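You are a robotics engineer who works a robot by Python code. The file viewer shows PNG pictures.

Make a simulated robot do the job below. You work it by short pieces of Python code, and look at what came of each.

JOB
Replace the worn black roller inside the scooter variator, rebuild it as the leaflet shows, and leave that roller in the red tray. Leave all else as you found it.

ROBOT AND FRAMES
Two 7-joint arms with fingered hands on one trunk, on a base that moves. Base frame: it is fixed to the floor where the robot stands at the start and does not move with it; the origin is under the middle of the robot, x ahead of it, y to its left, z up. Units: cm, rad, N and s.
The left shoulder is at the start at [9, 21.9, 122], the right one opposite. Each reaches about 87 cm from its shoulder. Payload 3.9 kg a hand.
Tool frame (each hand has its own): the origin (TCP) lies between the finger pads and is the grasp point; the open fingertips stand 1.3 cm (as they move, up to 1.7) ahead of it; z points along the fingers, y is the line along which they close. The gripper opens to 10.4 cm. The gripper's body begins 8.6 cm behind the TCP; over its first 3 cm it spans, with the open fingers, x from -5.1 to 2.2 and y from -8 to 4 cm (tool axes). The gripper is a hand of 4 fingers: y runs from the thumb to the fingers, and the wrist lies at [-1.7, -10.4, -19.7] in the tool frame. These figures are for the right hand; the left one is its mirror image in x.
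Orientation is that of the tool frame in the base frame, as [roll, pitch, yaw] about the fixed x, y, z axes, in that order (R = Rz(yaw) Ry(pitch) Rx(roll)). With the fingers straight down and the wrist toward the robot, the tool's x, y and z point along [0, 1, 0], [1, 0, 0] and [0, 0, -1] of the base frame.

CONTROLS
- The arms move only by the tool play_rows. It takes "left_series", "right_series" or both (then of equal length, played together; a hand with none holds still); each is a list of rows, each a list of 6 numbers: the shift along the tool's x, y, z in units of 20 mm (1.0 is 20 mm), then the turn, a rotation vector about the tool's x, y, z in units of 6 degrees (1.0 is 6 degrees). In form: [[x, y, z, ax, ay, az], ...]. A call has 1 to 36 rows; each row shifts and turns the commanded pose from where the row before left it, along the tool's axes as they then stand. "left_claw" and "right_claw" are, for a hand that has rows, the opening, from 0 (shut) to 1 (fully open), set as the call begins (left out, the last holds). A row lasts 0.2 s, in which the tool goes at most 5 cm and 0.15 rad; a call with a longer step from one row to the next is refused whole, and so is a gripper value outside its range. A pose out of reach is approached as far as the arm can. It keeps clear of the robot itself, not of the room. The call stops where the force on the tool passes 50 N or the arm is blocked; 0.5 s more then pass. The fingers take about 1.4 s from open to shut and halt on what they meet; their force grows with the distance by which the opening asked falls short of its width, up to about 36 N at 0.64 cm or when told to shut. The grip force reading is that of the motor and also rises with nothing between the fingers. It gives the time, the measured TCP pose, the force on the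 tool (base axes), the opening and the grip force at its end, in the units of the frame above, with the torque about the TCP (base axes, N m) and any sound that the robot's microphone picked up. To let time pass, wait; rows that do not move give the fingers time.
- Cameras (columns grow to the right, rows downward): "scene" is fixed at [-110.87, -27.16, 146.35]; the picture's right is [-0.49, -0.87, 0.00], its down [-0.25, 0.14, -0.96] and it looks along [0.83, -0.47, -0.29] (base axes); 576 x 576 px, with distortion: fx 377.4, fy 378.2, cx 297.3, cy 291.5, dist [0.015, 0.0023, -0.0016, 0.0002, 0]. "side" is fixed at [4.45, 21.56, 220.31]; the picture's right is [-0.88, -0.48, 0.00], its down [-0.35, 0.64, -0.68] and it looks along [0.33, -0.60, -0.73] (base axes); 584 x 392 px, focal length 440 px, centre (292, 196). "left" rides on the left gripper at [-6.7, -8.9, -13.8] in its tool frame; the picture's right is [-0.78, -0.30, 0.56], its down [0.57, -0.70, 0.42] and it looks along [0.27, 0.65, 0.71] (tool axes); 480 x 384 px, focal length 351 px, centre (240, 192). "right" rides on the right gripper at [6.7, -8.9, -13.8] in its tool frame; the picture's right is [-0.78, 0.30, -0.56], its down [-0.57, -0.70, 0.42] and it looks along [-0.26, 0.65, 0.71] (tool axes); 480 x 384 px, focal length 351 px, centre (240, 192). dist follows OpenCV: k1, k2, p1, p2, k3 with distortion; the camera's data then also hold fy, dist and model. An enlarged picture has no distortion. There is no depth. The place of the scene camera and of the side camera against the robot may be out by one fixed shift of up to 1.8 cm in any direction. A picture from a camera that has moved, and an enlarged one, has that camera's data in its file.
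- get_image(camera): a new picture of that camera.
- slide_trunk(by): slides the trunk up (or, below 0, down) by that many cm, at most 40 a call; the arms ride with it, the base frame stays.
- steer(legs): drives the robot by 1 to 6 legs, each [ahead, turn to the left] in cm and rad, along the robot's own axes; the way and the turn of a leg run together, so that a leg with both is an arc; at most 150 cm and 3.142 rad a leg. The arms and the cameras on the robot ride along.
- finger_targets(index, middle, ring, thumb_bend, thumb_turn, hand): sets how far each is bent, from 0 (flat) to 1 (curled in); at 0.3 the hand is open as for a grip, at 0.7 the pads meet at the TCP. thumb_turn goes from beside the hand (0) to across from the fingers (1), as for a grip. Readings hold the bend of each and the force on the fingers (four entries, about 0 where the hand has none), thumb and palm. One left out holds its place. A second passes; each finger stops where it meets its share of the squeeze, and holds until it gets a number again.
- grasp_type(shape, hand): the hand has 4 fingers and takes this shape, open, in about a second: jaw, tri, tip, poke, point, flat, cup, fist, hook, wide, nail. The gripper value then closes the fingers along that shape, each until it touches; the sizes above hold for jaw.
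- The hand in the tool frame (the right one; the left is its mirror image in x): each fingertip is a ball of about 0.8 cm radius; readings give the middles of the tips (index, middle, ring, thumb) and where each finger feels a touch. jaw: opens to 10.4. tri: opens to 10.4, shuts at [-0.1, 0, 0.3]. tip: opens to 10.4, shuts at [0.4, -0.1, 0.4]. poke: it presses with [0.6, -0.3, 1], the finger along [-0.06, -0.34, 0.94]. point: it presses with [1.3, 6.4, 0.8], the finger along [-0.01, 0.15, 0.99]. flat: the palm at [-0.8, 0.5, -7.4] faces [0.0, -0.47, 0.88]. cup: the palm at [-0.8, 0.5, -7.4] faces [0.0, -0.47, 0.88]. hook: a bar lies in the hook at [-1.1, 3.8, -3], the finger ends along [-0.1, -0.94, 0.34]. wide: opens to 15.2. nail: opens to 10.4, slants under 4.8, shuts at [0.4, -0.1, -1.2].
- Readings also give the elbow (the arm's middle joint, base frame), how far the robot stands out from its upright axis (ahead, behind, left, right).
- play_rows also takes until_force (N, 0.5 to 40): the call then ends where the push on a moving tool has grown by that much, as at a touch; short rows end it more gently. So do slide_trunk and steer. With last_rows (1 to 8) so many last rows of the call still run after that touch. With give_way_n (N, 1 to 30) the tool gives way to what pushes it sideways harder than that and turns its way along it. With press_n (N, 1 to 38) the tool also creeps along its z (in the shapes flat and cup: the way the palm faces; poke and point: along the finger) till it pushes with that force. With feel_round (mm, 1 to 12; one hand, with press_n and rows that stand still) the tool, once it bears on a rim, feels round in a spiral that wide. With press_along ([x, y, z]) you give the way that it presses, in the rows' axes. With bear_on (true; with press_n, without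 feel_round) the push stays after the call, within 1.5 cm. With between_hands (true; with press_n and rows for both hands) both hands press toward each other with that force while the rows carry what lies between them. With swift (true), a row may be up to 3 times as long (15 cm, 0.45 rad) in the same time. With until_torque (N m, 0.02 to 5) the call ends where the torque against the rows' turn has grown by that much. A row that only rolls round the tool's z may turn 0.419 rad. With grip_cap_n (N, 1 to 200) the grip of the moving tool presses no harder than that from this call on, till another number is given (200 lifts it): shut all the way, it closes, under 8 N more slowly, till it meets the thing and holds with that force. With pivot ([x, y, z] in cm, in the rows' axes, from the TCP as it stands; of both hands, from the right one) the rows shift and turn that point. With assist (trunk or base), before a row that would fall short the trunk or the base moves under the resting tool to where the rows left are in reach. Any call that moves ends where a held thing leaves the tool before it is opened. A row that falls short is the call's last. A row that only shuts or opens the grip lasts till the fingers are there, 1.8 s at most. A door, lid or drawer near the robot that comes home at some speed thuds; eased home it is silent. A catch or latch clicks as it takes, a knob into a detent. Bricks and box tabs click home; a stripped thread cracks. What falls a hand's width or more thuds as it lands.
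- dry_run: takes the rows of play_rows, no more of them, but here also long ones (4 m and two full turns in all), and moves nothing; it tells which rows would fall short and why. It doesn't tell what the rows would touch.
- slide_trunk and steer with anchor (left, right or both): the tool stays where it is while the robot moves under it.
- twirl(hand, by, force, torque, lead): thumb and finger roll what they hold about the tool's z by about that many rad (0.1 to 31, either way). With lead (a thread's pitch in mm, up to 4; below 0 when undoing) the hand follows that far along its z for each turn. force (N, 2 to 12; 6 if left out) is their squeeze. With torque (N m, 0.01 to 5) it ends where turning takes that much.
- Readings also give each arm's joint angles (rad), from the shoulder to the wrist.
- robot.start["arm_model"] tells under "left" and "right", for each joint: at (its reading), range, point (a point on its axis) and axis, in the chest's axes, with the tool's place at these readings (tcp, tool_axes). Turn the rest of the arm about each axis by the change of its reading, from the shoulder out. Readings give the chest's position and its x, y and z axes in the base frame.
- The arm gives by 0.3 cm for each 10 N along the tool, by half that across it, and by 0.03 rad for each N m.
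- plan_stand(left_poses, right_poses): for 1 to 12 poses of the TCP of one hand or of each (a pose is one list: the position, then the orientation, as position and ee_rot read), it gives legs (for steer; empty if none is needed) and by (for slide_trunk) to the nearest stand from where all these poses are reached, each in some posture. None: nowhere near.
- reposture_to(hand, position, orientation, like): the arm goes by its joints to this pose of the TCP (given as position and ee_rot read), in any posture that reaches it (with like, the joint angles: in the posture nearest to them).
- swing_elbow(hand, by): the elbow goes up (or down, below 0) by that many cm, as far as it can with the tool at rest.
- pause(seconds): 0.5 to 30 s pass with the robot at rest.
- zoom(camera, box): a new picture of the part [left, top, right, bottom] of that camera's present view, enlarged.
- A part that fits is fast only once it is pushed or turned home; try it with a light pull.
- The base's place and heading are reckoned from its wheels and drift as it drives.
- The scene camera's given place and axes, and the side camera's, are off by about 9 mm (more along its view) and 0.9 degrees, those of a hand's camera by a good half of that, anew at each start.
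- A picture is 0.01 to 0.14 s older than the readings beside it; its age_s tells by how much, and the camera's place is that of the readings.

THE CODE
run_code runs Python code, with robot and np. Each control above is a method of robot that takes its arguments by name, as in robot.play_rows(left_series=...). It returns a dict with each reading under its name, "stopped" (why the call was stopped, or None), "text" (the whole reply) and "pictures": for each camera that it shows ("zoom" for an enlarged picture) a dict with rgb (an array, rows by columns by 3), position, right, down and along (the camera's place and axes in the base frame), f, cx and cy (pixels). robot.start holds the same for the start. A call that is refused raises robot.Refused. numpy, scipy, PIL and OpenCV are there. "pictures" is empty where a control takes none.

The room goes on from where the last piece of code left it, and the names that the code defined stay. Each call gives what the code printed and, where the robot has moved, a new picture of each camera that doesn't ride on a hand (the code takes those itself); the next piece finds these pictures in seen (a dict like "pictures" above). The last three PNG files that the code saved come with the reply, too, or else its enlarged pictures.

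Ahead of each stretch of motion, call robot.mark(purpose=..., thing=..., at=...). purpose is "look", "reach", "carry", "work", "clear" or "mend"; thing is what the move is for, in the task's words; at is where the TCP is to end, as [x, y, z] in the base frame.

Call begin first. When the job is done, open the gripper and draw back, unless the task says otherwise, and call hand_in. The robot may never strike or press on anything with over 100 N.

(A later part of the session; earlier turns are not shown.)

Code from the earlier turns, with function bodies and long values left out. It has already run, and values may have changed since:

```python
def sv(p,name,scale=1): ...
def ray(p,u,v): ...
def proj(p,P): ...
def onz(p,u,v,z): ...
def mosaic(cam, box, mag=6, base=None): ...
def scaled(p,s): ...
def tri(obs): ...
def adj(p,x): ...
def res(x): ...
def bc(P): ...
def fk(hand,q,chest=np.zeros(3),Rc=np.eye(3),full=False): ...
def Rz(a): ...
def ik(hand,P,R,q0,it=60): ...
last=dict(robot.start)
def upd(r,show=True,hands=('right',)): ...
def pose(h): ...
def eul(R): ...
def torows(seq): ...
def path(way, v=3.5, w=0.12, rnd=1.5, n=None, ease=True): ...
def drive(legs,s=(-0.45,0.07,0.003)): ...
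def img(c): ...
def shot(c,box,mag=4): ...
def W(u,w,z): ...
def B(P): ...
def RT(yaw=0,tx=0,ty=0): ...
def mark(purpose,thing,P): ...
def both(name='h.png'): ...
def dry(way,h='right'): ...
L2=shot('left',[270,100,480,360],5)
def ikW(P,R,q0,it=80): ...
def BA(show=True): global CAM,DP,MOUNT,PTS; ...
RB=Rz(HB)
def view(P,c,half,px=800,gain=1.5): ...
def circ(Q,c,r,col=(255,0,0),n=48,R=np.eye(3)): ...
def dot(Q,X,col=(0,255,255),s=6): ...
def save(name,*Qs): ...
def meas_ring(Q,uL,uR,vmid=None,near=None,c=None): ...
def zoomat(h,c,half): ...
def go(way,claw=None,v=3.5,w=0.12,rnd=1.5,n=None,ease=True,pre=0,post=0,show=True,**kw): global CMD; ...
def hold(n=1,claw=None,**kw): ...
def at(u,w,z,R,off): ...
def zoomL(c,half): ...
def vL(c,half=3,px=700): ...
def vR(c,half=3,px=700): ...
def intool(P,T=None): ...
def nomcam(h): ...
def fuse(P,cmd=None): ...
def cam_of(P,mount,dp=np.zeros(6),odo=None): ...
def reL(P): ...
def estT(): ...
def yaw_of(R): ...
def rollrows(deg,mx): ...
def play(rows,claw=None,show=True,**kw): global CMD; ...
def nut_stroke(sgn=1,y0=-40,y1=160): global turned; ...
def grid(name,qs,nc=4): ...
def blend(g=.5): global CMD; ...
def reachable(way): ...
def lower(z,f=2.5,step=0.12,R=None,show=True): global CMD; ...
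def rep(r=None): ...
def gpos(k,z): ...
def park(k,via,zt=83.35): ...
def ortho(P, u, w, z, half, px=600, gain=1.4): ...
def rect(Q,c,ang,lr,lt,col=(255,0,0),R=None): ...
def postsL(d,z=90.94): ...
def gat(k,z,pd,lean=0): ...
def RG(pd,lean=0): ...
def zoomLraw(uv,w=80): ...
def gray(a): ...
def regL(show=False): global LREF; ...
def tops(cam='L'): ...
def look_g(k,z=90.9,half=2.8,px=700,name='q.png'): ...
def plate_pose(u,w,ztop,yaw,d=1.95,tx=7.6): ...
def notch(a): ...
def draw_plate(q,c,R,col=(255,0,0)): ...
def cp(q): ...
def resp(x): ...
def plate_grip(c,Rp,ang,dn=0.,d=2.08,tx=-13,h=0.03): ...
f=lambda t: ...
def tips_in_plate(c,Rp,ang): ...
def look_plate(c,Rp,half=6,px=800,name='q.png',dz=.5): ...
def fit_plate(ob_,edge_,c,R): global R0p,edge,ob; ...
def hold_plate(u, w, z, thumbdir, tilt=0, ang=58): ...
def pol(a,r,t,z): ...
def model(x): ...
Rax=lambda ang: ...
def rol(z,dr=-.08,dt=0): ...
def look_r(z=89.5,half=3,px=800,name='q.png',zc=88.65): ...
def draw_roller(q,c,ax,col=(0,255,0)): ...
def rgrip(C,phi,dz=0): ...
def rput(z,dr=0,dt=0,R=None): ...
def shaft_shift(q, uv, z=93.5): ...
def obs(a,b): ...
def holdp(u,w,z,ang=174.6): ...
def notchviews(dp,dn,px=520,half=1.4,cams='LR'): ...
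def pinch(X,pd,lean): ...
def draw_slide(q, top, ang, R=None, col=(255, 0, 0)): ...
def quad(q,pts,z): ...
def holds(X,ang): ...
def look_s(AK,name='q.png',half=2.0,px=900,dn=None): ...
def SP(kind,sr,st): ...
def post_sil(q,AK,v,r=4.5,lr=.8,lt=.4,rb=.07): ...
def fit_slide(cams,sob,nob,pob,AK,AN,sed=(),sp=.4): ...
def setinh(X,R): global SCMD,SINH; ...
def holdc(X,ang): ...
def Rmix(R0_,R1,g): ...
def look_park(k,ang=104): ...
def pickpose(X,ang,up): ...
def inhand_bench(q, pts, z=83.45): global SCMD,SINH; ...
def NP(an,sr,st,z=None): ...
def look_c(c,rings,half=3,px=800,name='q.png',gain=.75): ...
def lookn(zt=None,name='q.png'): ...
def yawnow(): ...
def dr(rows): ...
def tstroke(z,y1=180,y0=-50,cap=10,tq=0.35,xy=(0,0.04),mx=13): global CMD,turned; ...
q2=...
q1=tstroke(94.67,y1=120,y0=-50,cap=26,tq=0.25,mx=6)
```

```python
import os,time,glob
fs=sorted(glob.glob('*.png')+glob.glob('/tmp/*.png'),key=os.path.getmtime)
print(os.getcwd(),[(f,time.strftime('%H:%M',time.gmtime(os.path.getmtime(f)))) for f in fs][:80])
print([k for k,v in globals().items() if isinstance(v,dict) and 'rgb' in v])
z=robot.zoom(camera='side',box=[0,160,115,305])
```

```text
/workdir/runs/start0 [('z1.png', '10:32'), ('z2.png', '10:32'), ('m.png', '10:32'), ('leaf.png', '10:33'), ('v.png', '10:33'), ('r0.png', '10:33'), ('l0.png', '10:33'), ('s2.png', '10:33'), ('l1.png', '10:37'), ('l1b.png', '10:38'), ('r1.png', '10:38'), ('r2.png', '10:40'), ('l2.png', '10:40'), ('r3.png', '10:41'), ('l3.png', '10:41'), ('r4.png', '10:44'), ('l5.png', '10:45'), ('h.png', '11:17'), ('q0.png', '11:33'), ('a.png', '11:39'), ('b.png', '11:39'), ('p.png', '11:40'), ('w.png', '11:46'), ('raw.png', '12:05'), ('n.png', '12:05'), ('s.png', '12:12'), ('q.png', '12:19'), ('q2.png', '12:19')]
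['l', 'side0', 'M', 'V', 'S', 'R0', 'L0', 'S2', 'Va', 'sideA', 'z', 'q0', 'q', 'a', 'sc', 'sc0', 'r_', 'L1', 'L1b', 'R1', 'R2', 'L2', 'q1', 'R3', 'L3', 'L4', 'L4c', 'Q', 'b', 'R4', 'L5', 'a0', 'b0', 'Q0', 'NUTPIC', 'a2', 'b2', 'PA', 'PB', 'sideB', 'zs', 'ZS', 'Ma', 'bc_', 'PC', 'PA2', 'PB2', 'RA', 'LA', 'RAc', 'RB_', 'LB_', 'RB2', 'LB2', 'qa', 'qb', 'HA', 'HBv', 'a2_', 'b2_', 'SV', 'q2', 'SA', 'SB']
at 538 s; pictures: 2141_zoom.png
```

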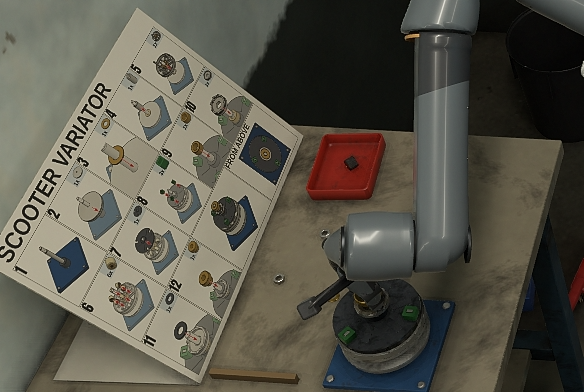

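View /workdir/runs/start0/l2.png

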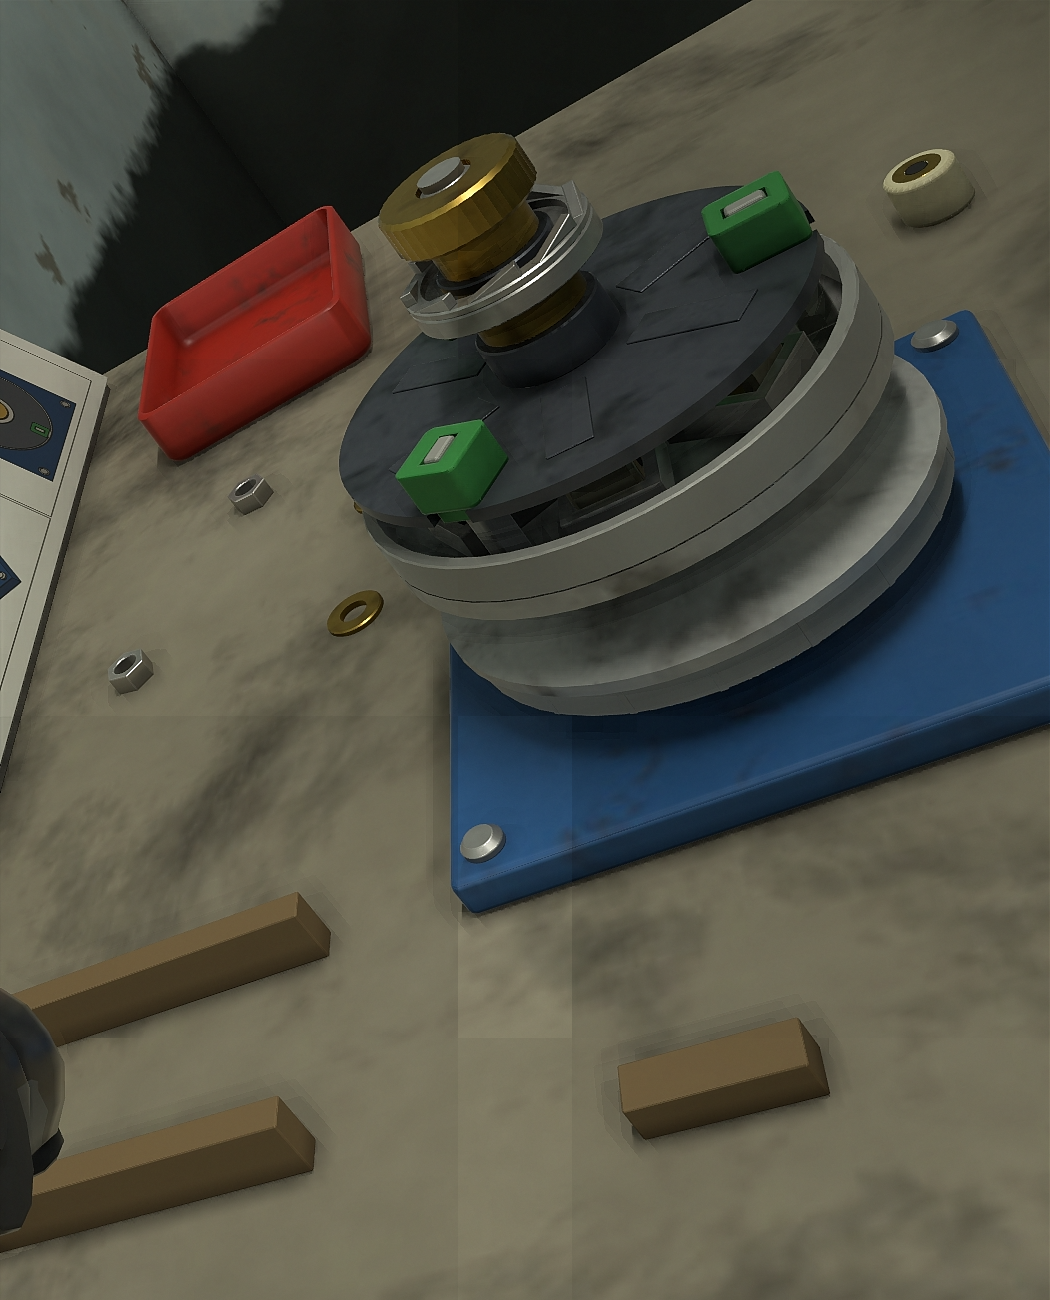

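View /workdir/runs/start0/l1b.png

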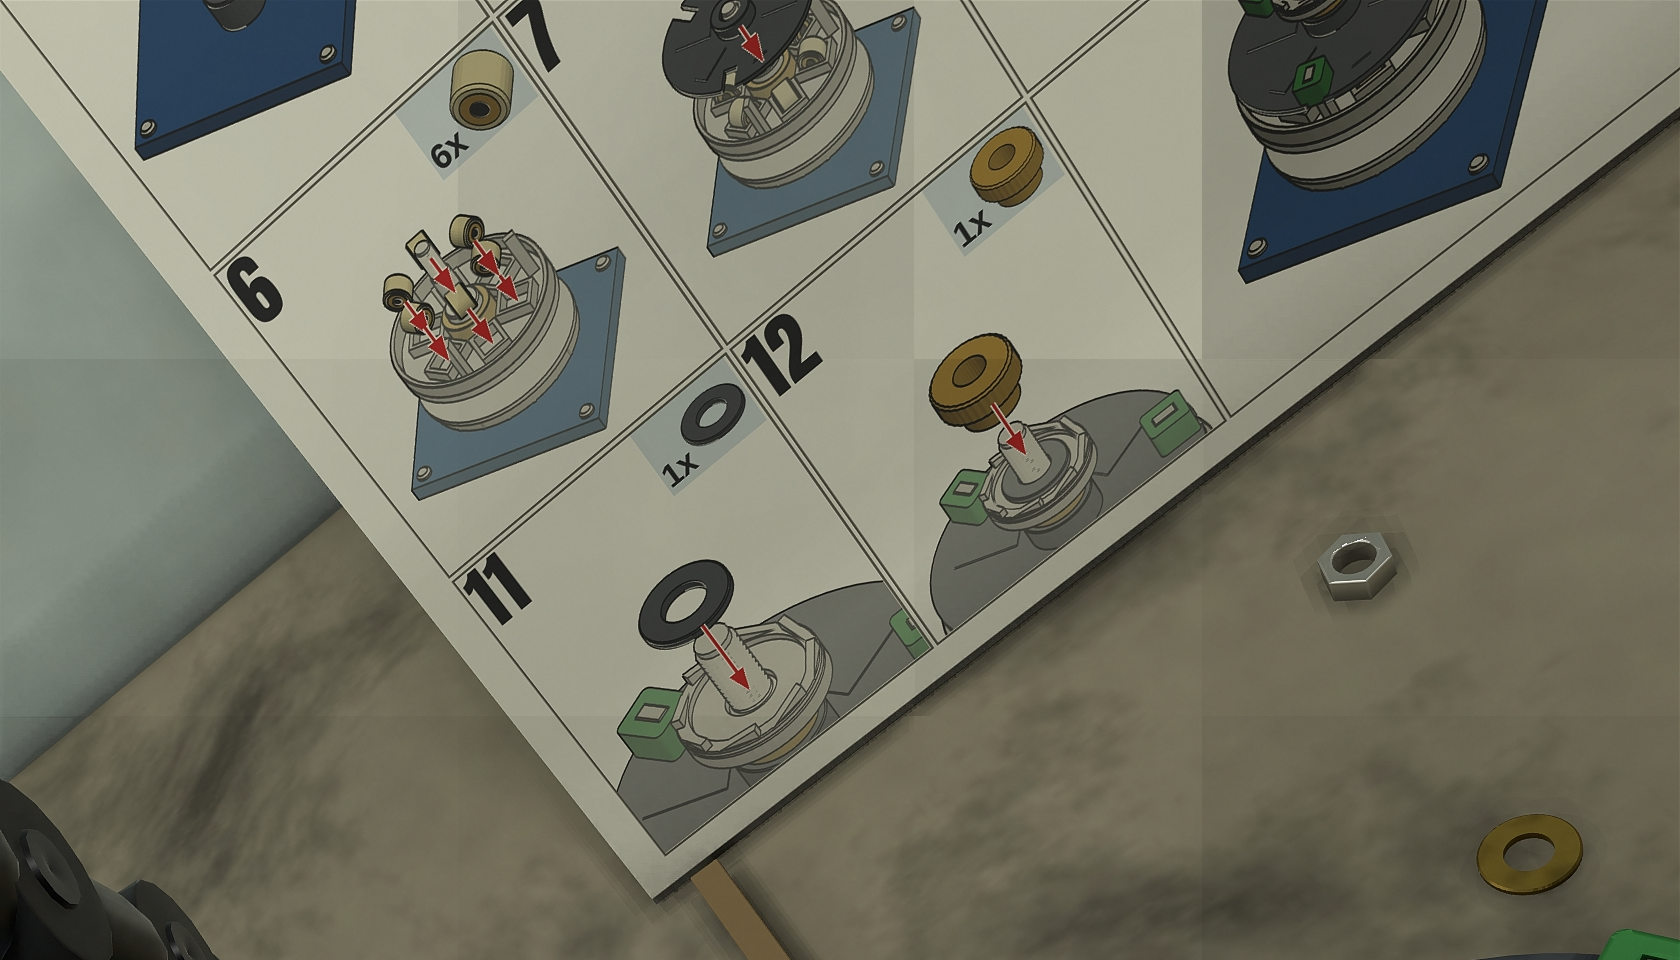

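View /workdir/runs/start0/leaf.png

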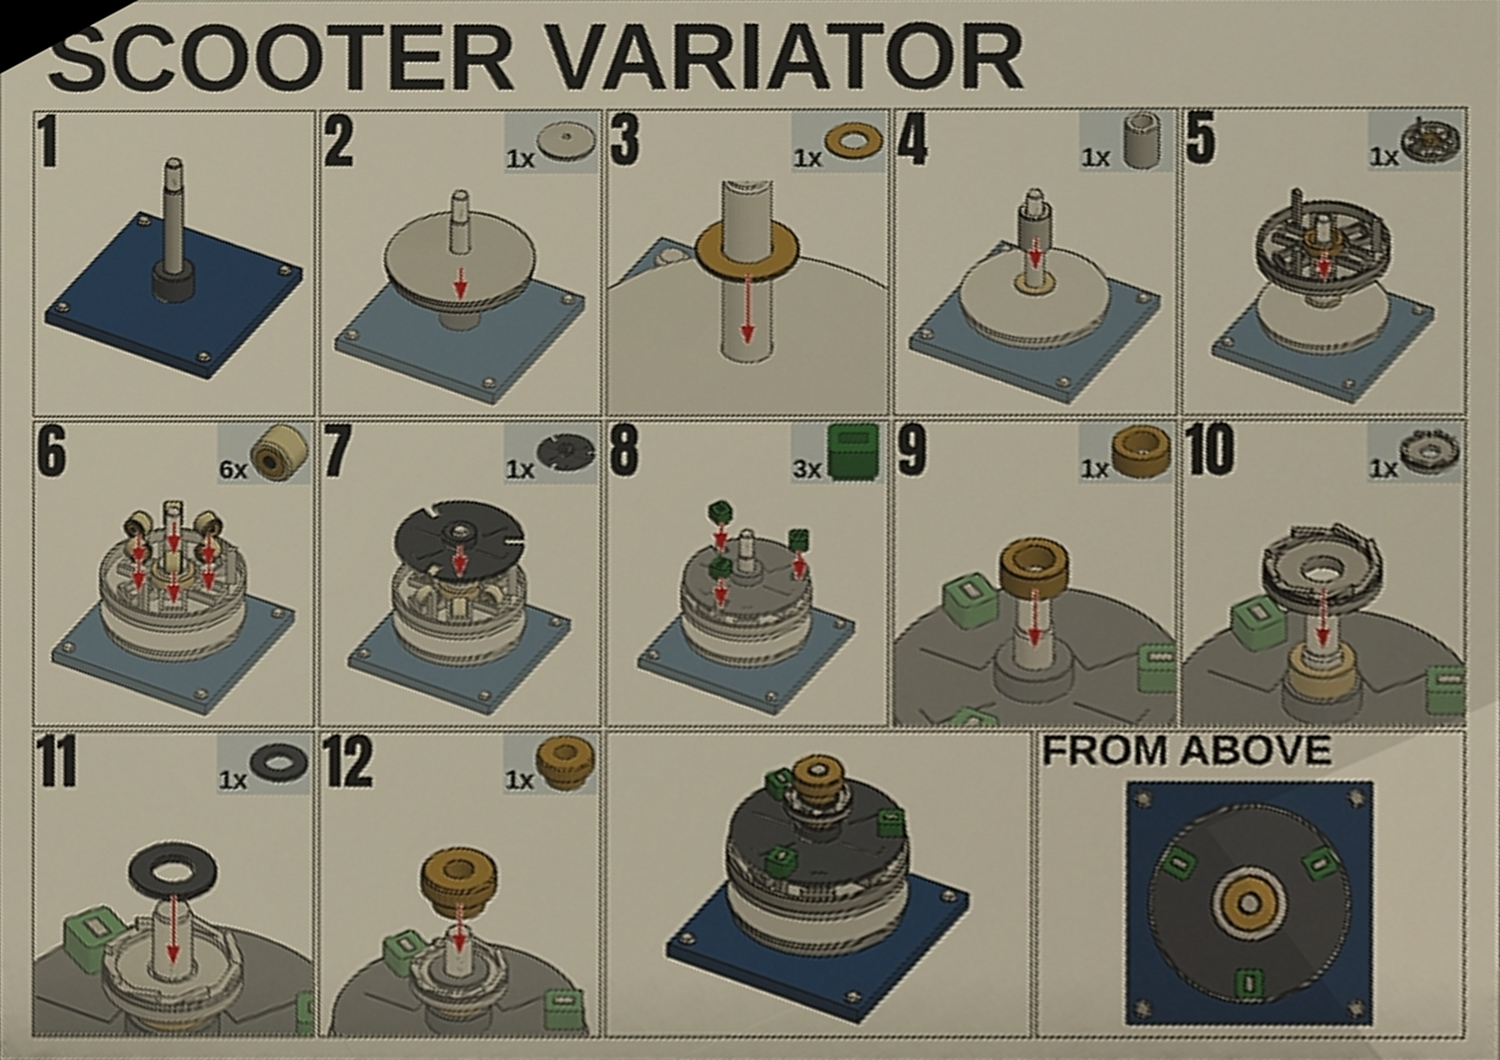

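```python
import cv2
from PIL import Image
def rectify(p,c,half,px):
    pos=np.array(p['position'],float);a=c-pos;d=np.linalg.norm(a);a/=d
    rt=np.cross(a,[0,0,1.]);rt/=np.linalg.norm(rt);dn=np.cross(a,rt);f=px/2*d/half
    xs,ys=np.meshgrid(np.arange(px)-px/2+.5,np.arange(px)-px/2+.5)
    D=a+xs[...,None]*rt/f+ys[...,None]*dn/f
    z=D@np.array(p['along']);u=p['cx']+p['f']*(D@np.array(p['right']))/z;v=p['cy']+p['f']*(D@np.array(p['down']))/z
    im=cv2.remap(np.ascontiguousarray(p['rgb']),(u-.5).astype(np.float32),(v-.5).astype(np.float32),cv2.INTER_CUBIC)
    im=(255*(im/255.)**.7).astype(np.uint8)
    print(np.round(B(pos),1),'elev',np.degrees(np.arcsin(-a[2])))
    return dict(rgb=im,position=pos,right=rt,down=dn,along=a,f=f,cx=px/2,cy=px/2)
c=W(0,0,93.9)
qs=[rectify(p,c,3.0,800) for p in (L2,)]
qs.append(rectify(vL(c,3.3,900),c,3.0,800))
save('cmp.png',*qs)
```

```text
[ -8.   36.9 107. ] elev 19.223194977291964
[ -7.4  36.5 107.2] elev 19.70433029981734
at 538 s; pictures: cmp.png
```

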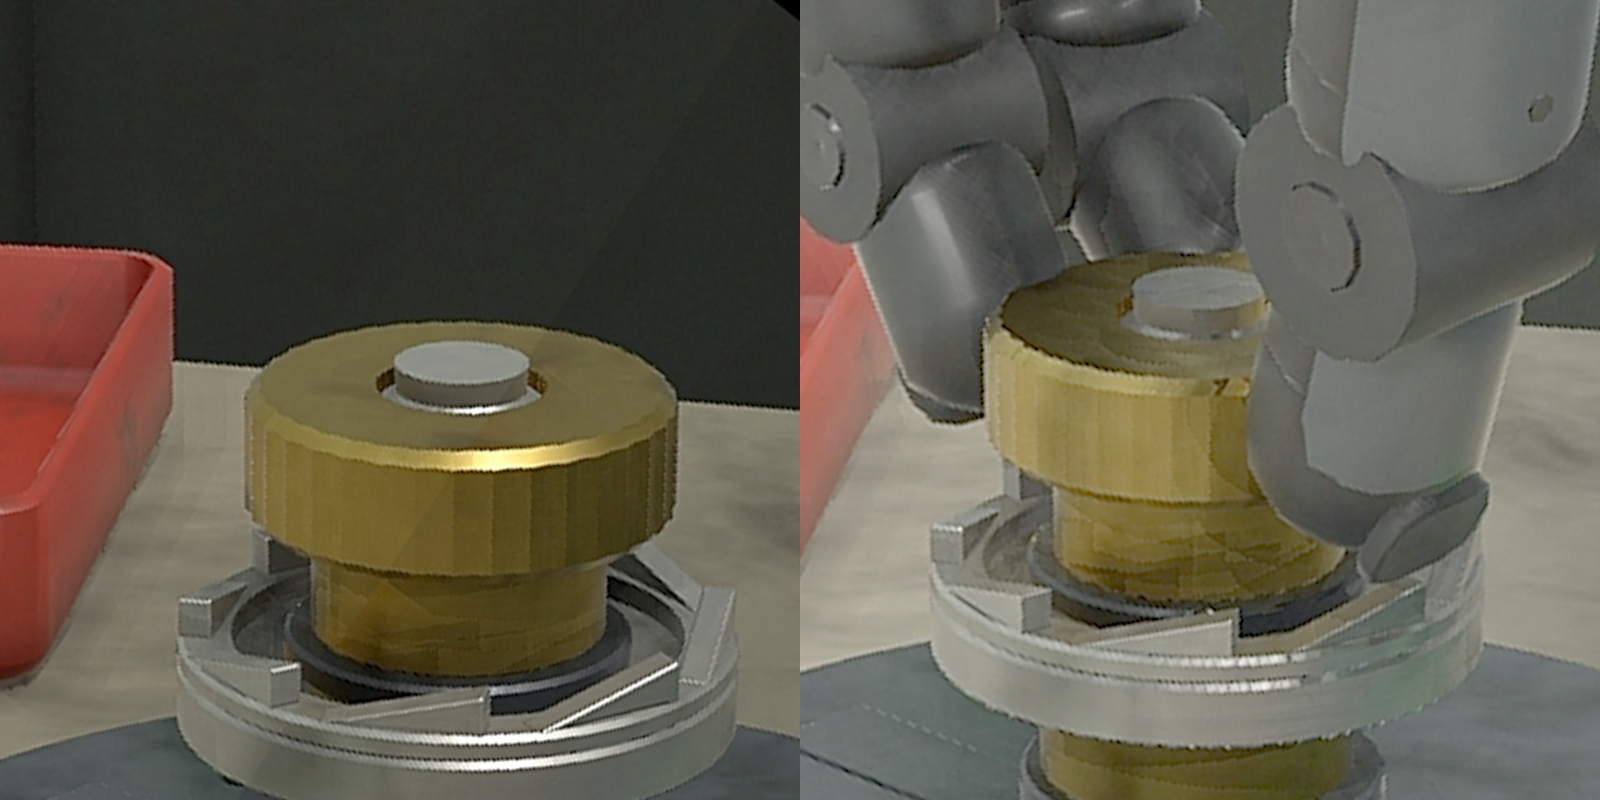

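```python
P,R=estT();CMD=[P,R]
way=[(W(0,0,100),RT(-44)),(W(-5,-5,106),RT(-25)),(W(-12,-13,108),RT(0))]
print(reachable(way))
mark('clear','brass nut',way[-1][0])
r=go(way,claw=1.0,v=2.6,pre=2,grip_cap_n=200)
regL()
c=W(0,0,89)
qa=rectify(L2,c+[0,0,.5],9,900);qb=rectify(vL(c,10,1100),c,9,900)
save('cmp.png',qa,qb)
qc=vR(W(0,0,91),8,800);qd=vL(W(14.8,-28.9,83),9,800)
save('fin.png',qc,qd)
z=robot.zoom(camera='side',box=[60,190,220,340]);Image.fromarray(z['pictures']['zoom']['rgb']).resize((1168,784),Image.LANCZOS).save('fs.png')
```

```text
right hand would fall short: row 2, 3 (row 2: joint 4 at its end (1 is at the shoulder); short by 1.9 cm and 0.07 rad; another posture of the arm reaches the last pose; with assist the robot looks for a place from which the rows are in reach)
False
t 546.2 stop: - | TCP [ -4.11  -3.95 104.83] cmd [-12. -13. 108.] dR [ 0.    -0.002 -0.501] F [-0.8 -0.4 -0.6] M [0.01, -0.03, 0.03] w 9.65 g 0.0 [0.1, 0.1, 0.1, 0.1, 0.0, 0.0] tips [[1.22, 5.96, 0.26], [-1.11, 6.04, 0.37], [0.0, -5.99, 0.11]]
   ['right hand out of reach, approached as far as the arm can: row 9 (row 9: joint 4 at its end (1 is at the shoulder); short by 2.3 cm and 0.087 rad)']
[ -8.   36.9 107. ] elev 24.95552824067253
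[ -7.4  36.5 107.2] elev 26.05026936394561
at 550 s; pictures: scene, side, cmp.png, fin.png, fs.png
```

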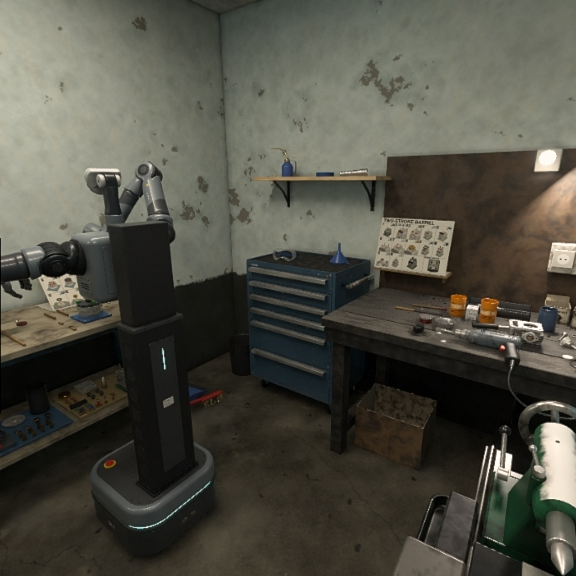

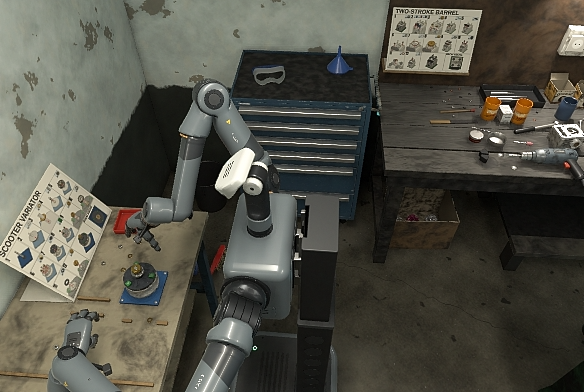

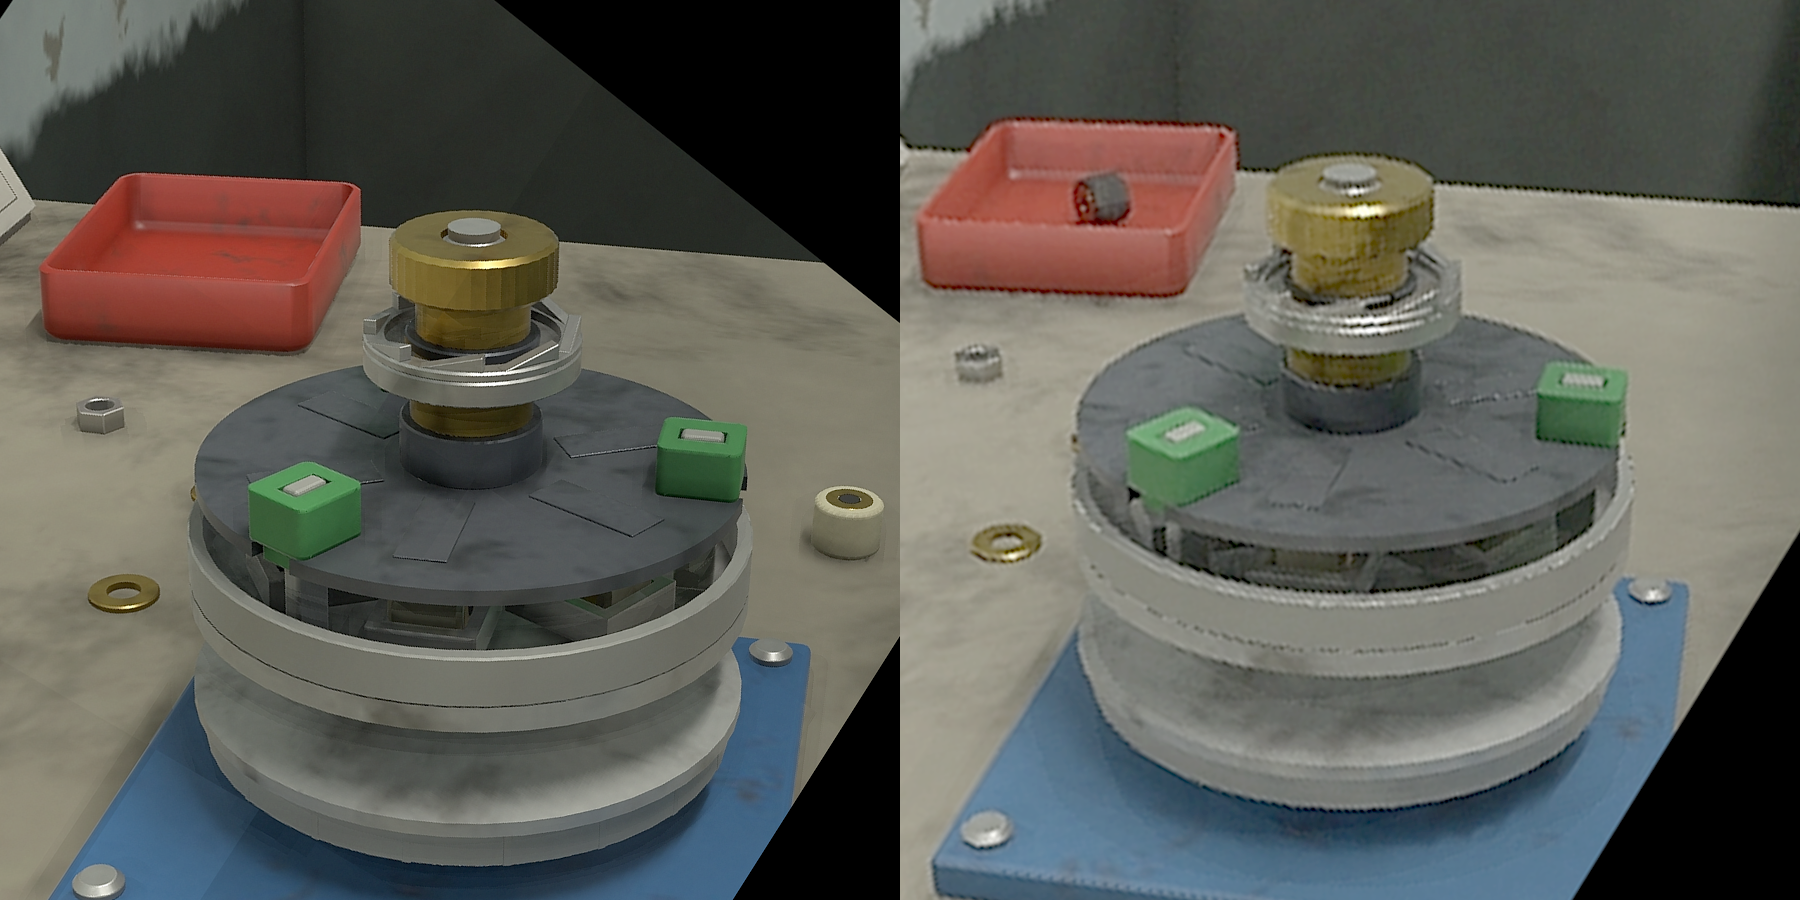

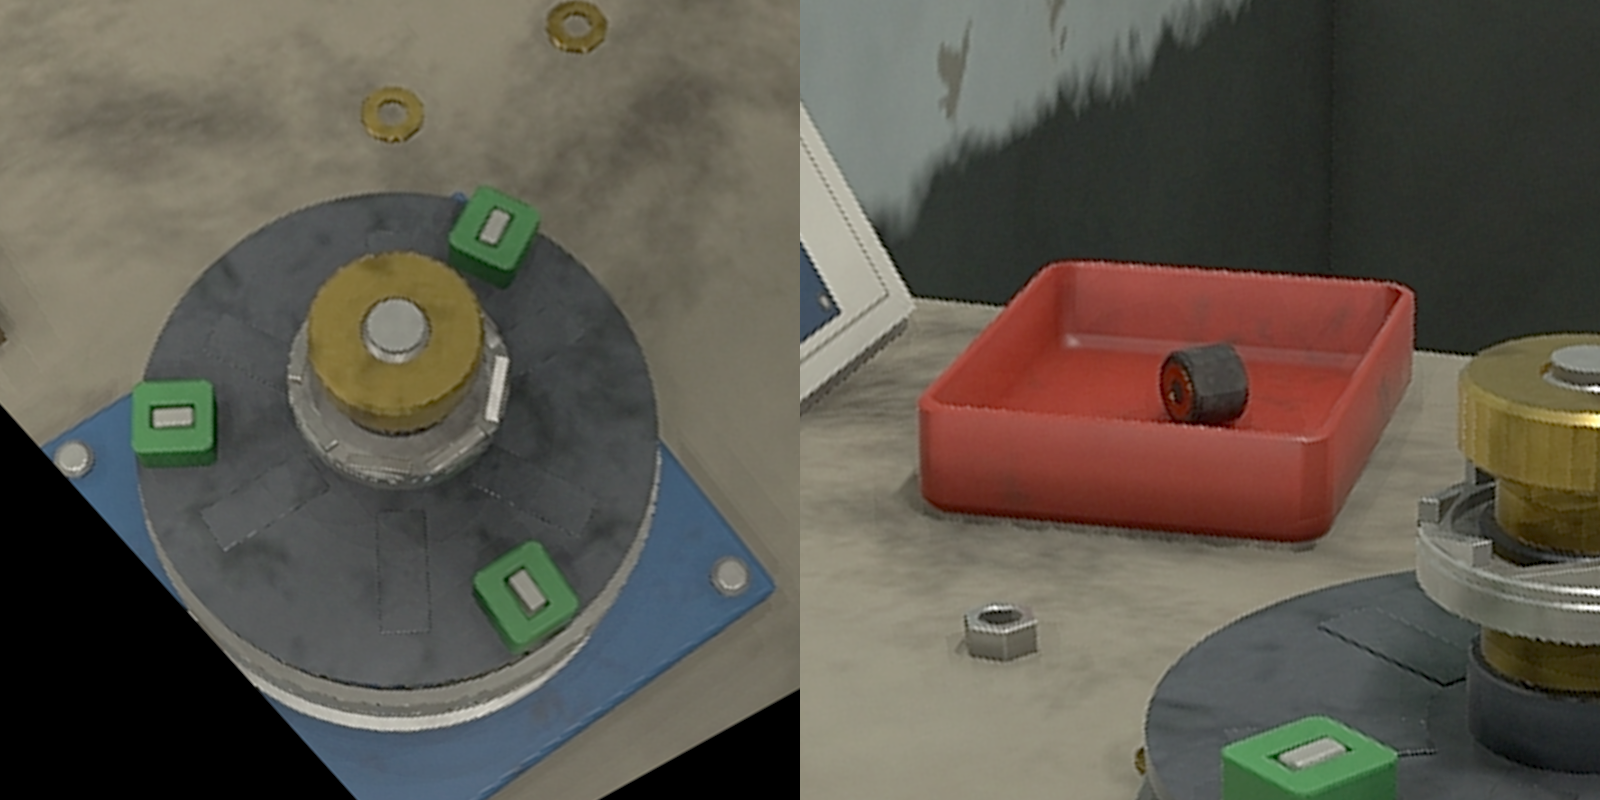

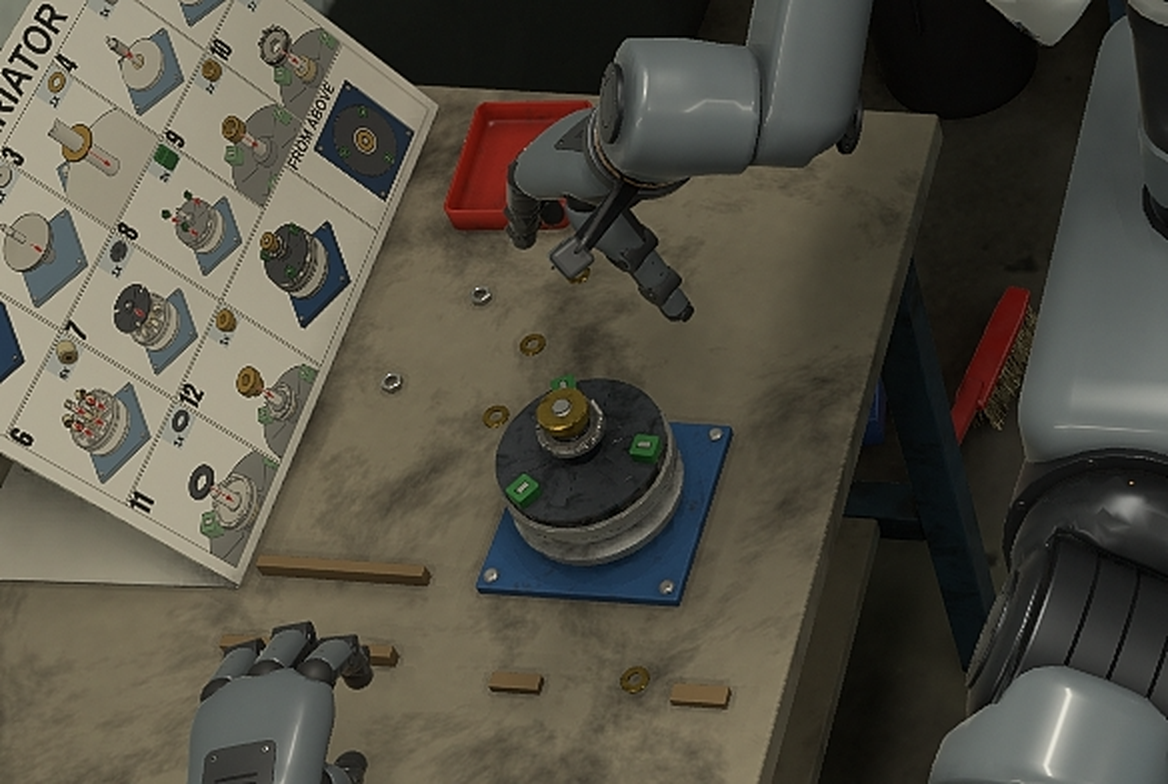

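```python
PL,RL=pose('left');h=last['robot x, y, heading'][2];bk=-20*np.array([np.cos(h),np.sin(h),0])
print('back dir in bench',np.round(bk@RB,1))
mark('clear','scooter variator',estT()[0]+bk)
rows=[[float(a) for a in np.r_[RL.T@[0,0,d]/2,0,0,0]] for d in (.4,.9,1.2,1.2,.9,.4)]
r=robot.play_rows(left_series=rows,left_claw=1.0);upd(r,False);print(r['stopped'],r['left_grip_width'])
r=robot.steer(legs=[[-20,0]]);upd(r,False);print(r['text'])
z=robot.zoom(camera='side',box=[40,190,220,360]);Image.fromarray(z['pictures']['zoom']['rgb']).resize((1168,784),Image.LANCZOS).save('fs.png')
a=robot.start['pictures']['side']['rgb'];b=robot.get_image(camera='side')['pictures']['side']['rgb']
Image.fromarray(np.hstack([a[150:392,0:260],b[150:392,0:260]])).resize((1820,847),Image.LANCZOS).save('cmp.png')
```

```text
back dir in bench [-20.    0.2   0. ]
None 10.36
time: 555.5
left_position: [63.96, -10.7, 105.34]
left_ee_rot: [2.572, -0.002, 0.734]
left_contact_force: [0.5, 0.9, 0.3]
left_moment: [0.03, -0.01, 0.0]
left_grip_width: 10.36
left_grasp_force: 0.0
left_shape: jaw
left_bend: [0.3, 0.3, 0.3, 0.29, 0.98]
left_finger forces: [0.0, 0.0, 0.0, 0.0, 0.1, 0.1]
left_fingertips: [[-1.2, 5.84, 0.24], [1.13, 5.88, 0.35], [3.45, 5.93, 0.08], [0.01, -5.97, 0.09]]
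left_joint angles: [0.37, 1.442, -0.278, 1.976, 2.477, -0.848, -1.066]
left_elbow: [17.07, 2.36, 117.64]
right_position: [69.95, -39.55, 104.77]
right_ee_rot: [3.139, -0.001, 1.514]
right_contact_force: [0.1, 0.3, 0.1]
right_moment: [0.01, 0.01, 0.05]
right_grip_width: 9.65
right_grasp_force: 0.1
right_shape: tri
right_bend: [0.3, 0.3, 0.95, 0.35, 0.98]
right_finger forces: [0.0, 0.0, 0.0, 0.1, 0.0, 0.0]
right_fingertips: [[1.22, 5.96, 0.26], [-1.11, 6.04, 0.37], [-3.04, -0.74, -5.38], [0.0, -5.99, 0.11]]
right_joint angles: [2.695, 0.841, -2.44, 2.513, 1.435, -0.904, 2.374]
right_elbow: [55.43, -65.4, 149.21]
trunk travel left (down, up): [-65.6, 28.4]
robot x, y, heading: [24.32, -49.22, 0.436]
stands out: [57.9, 24.0, 57.3, 34.6]
chest position: [24.6, -49.69, 120.37]
chest axes: [[0.9066, 0.422, -0.0008], [-0.422, 0.9066, -0.0001], [0.0007, 0.0005, 1.0]]
at 556 s; pictures: scene, side, fs.png, cmp.png
```

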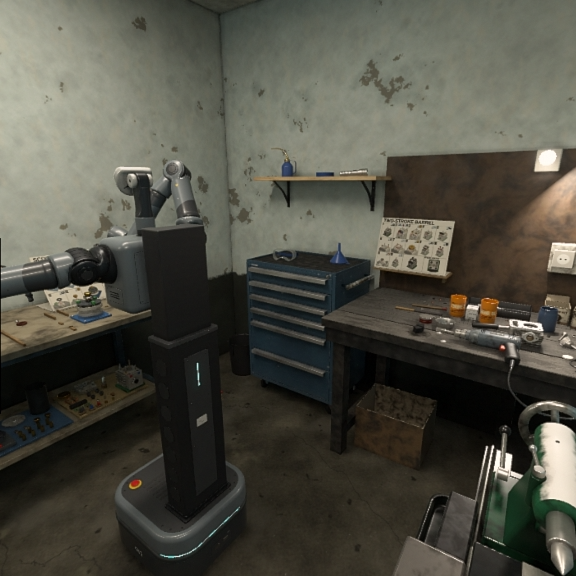

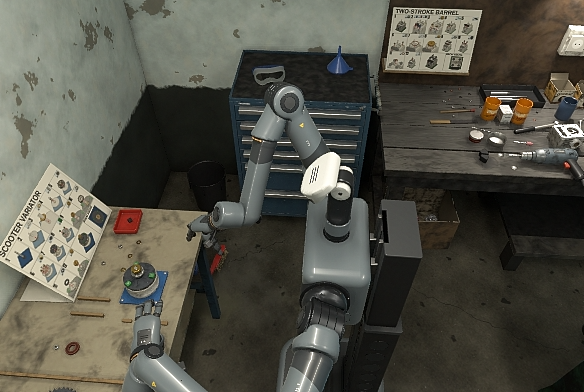

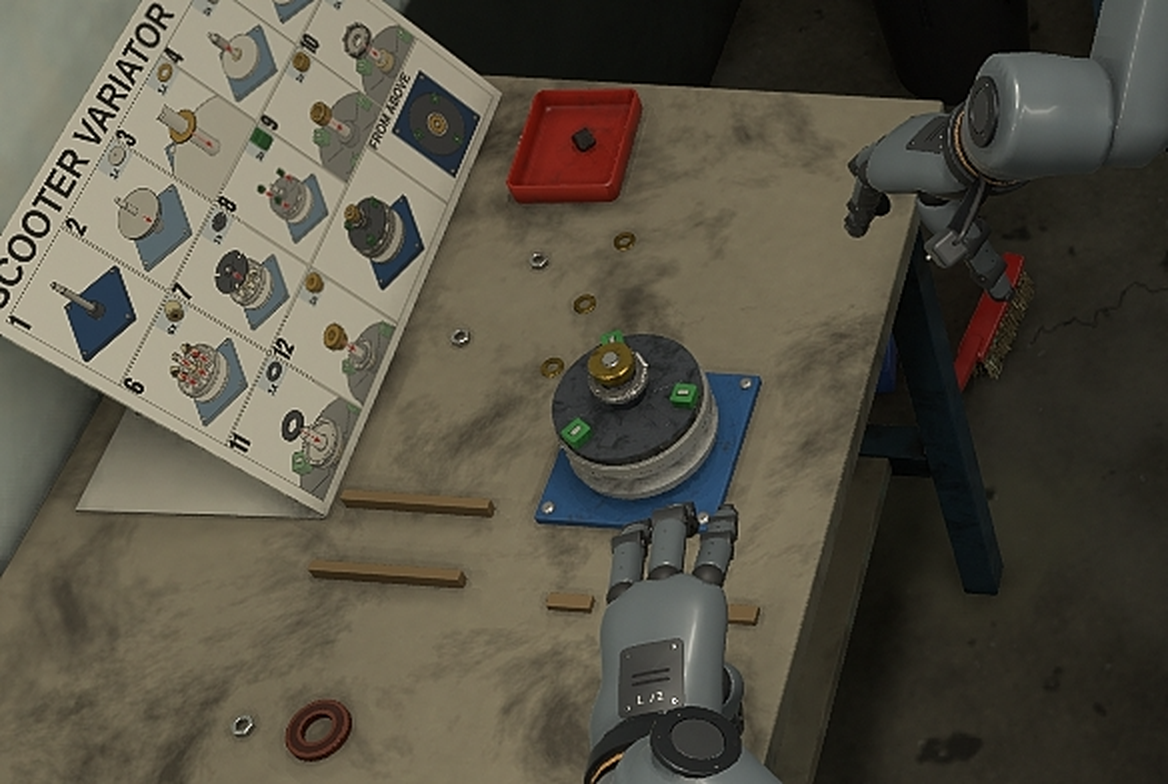

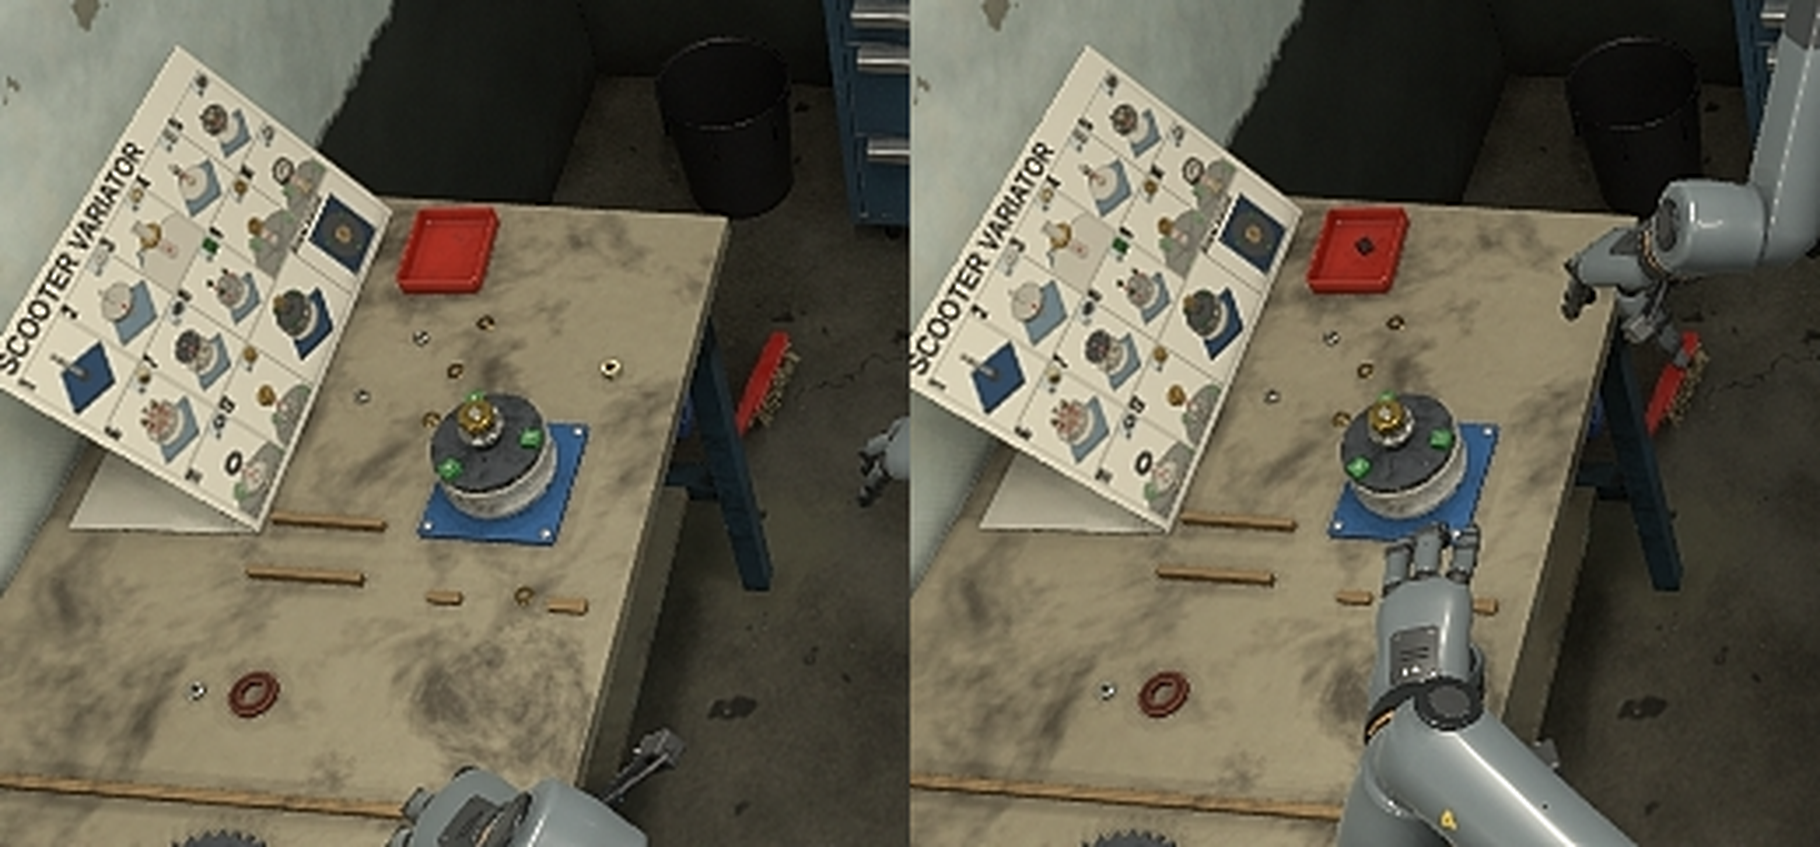

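Request:
hand_in()

```text
Handed in.
```

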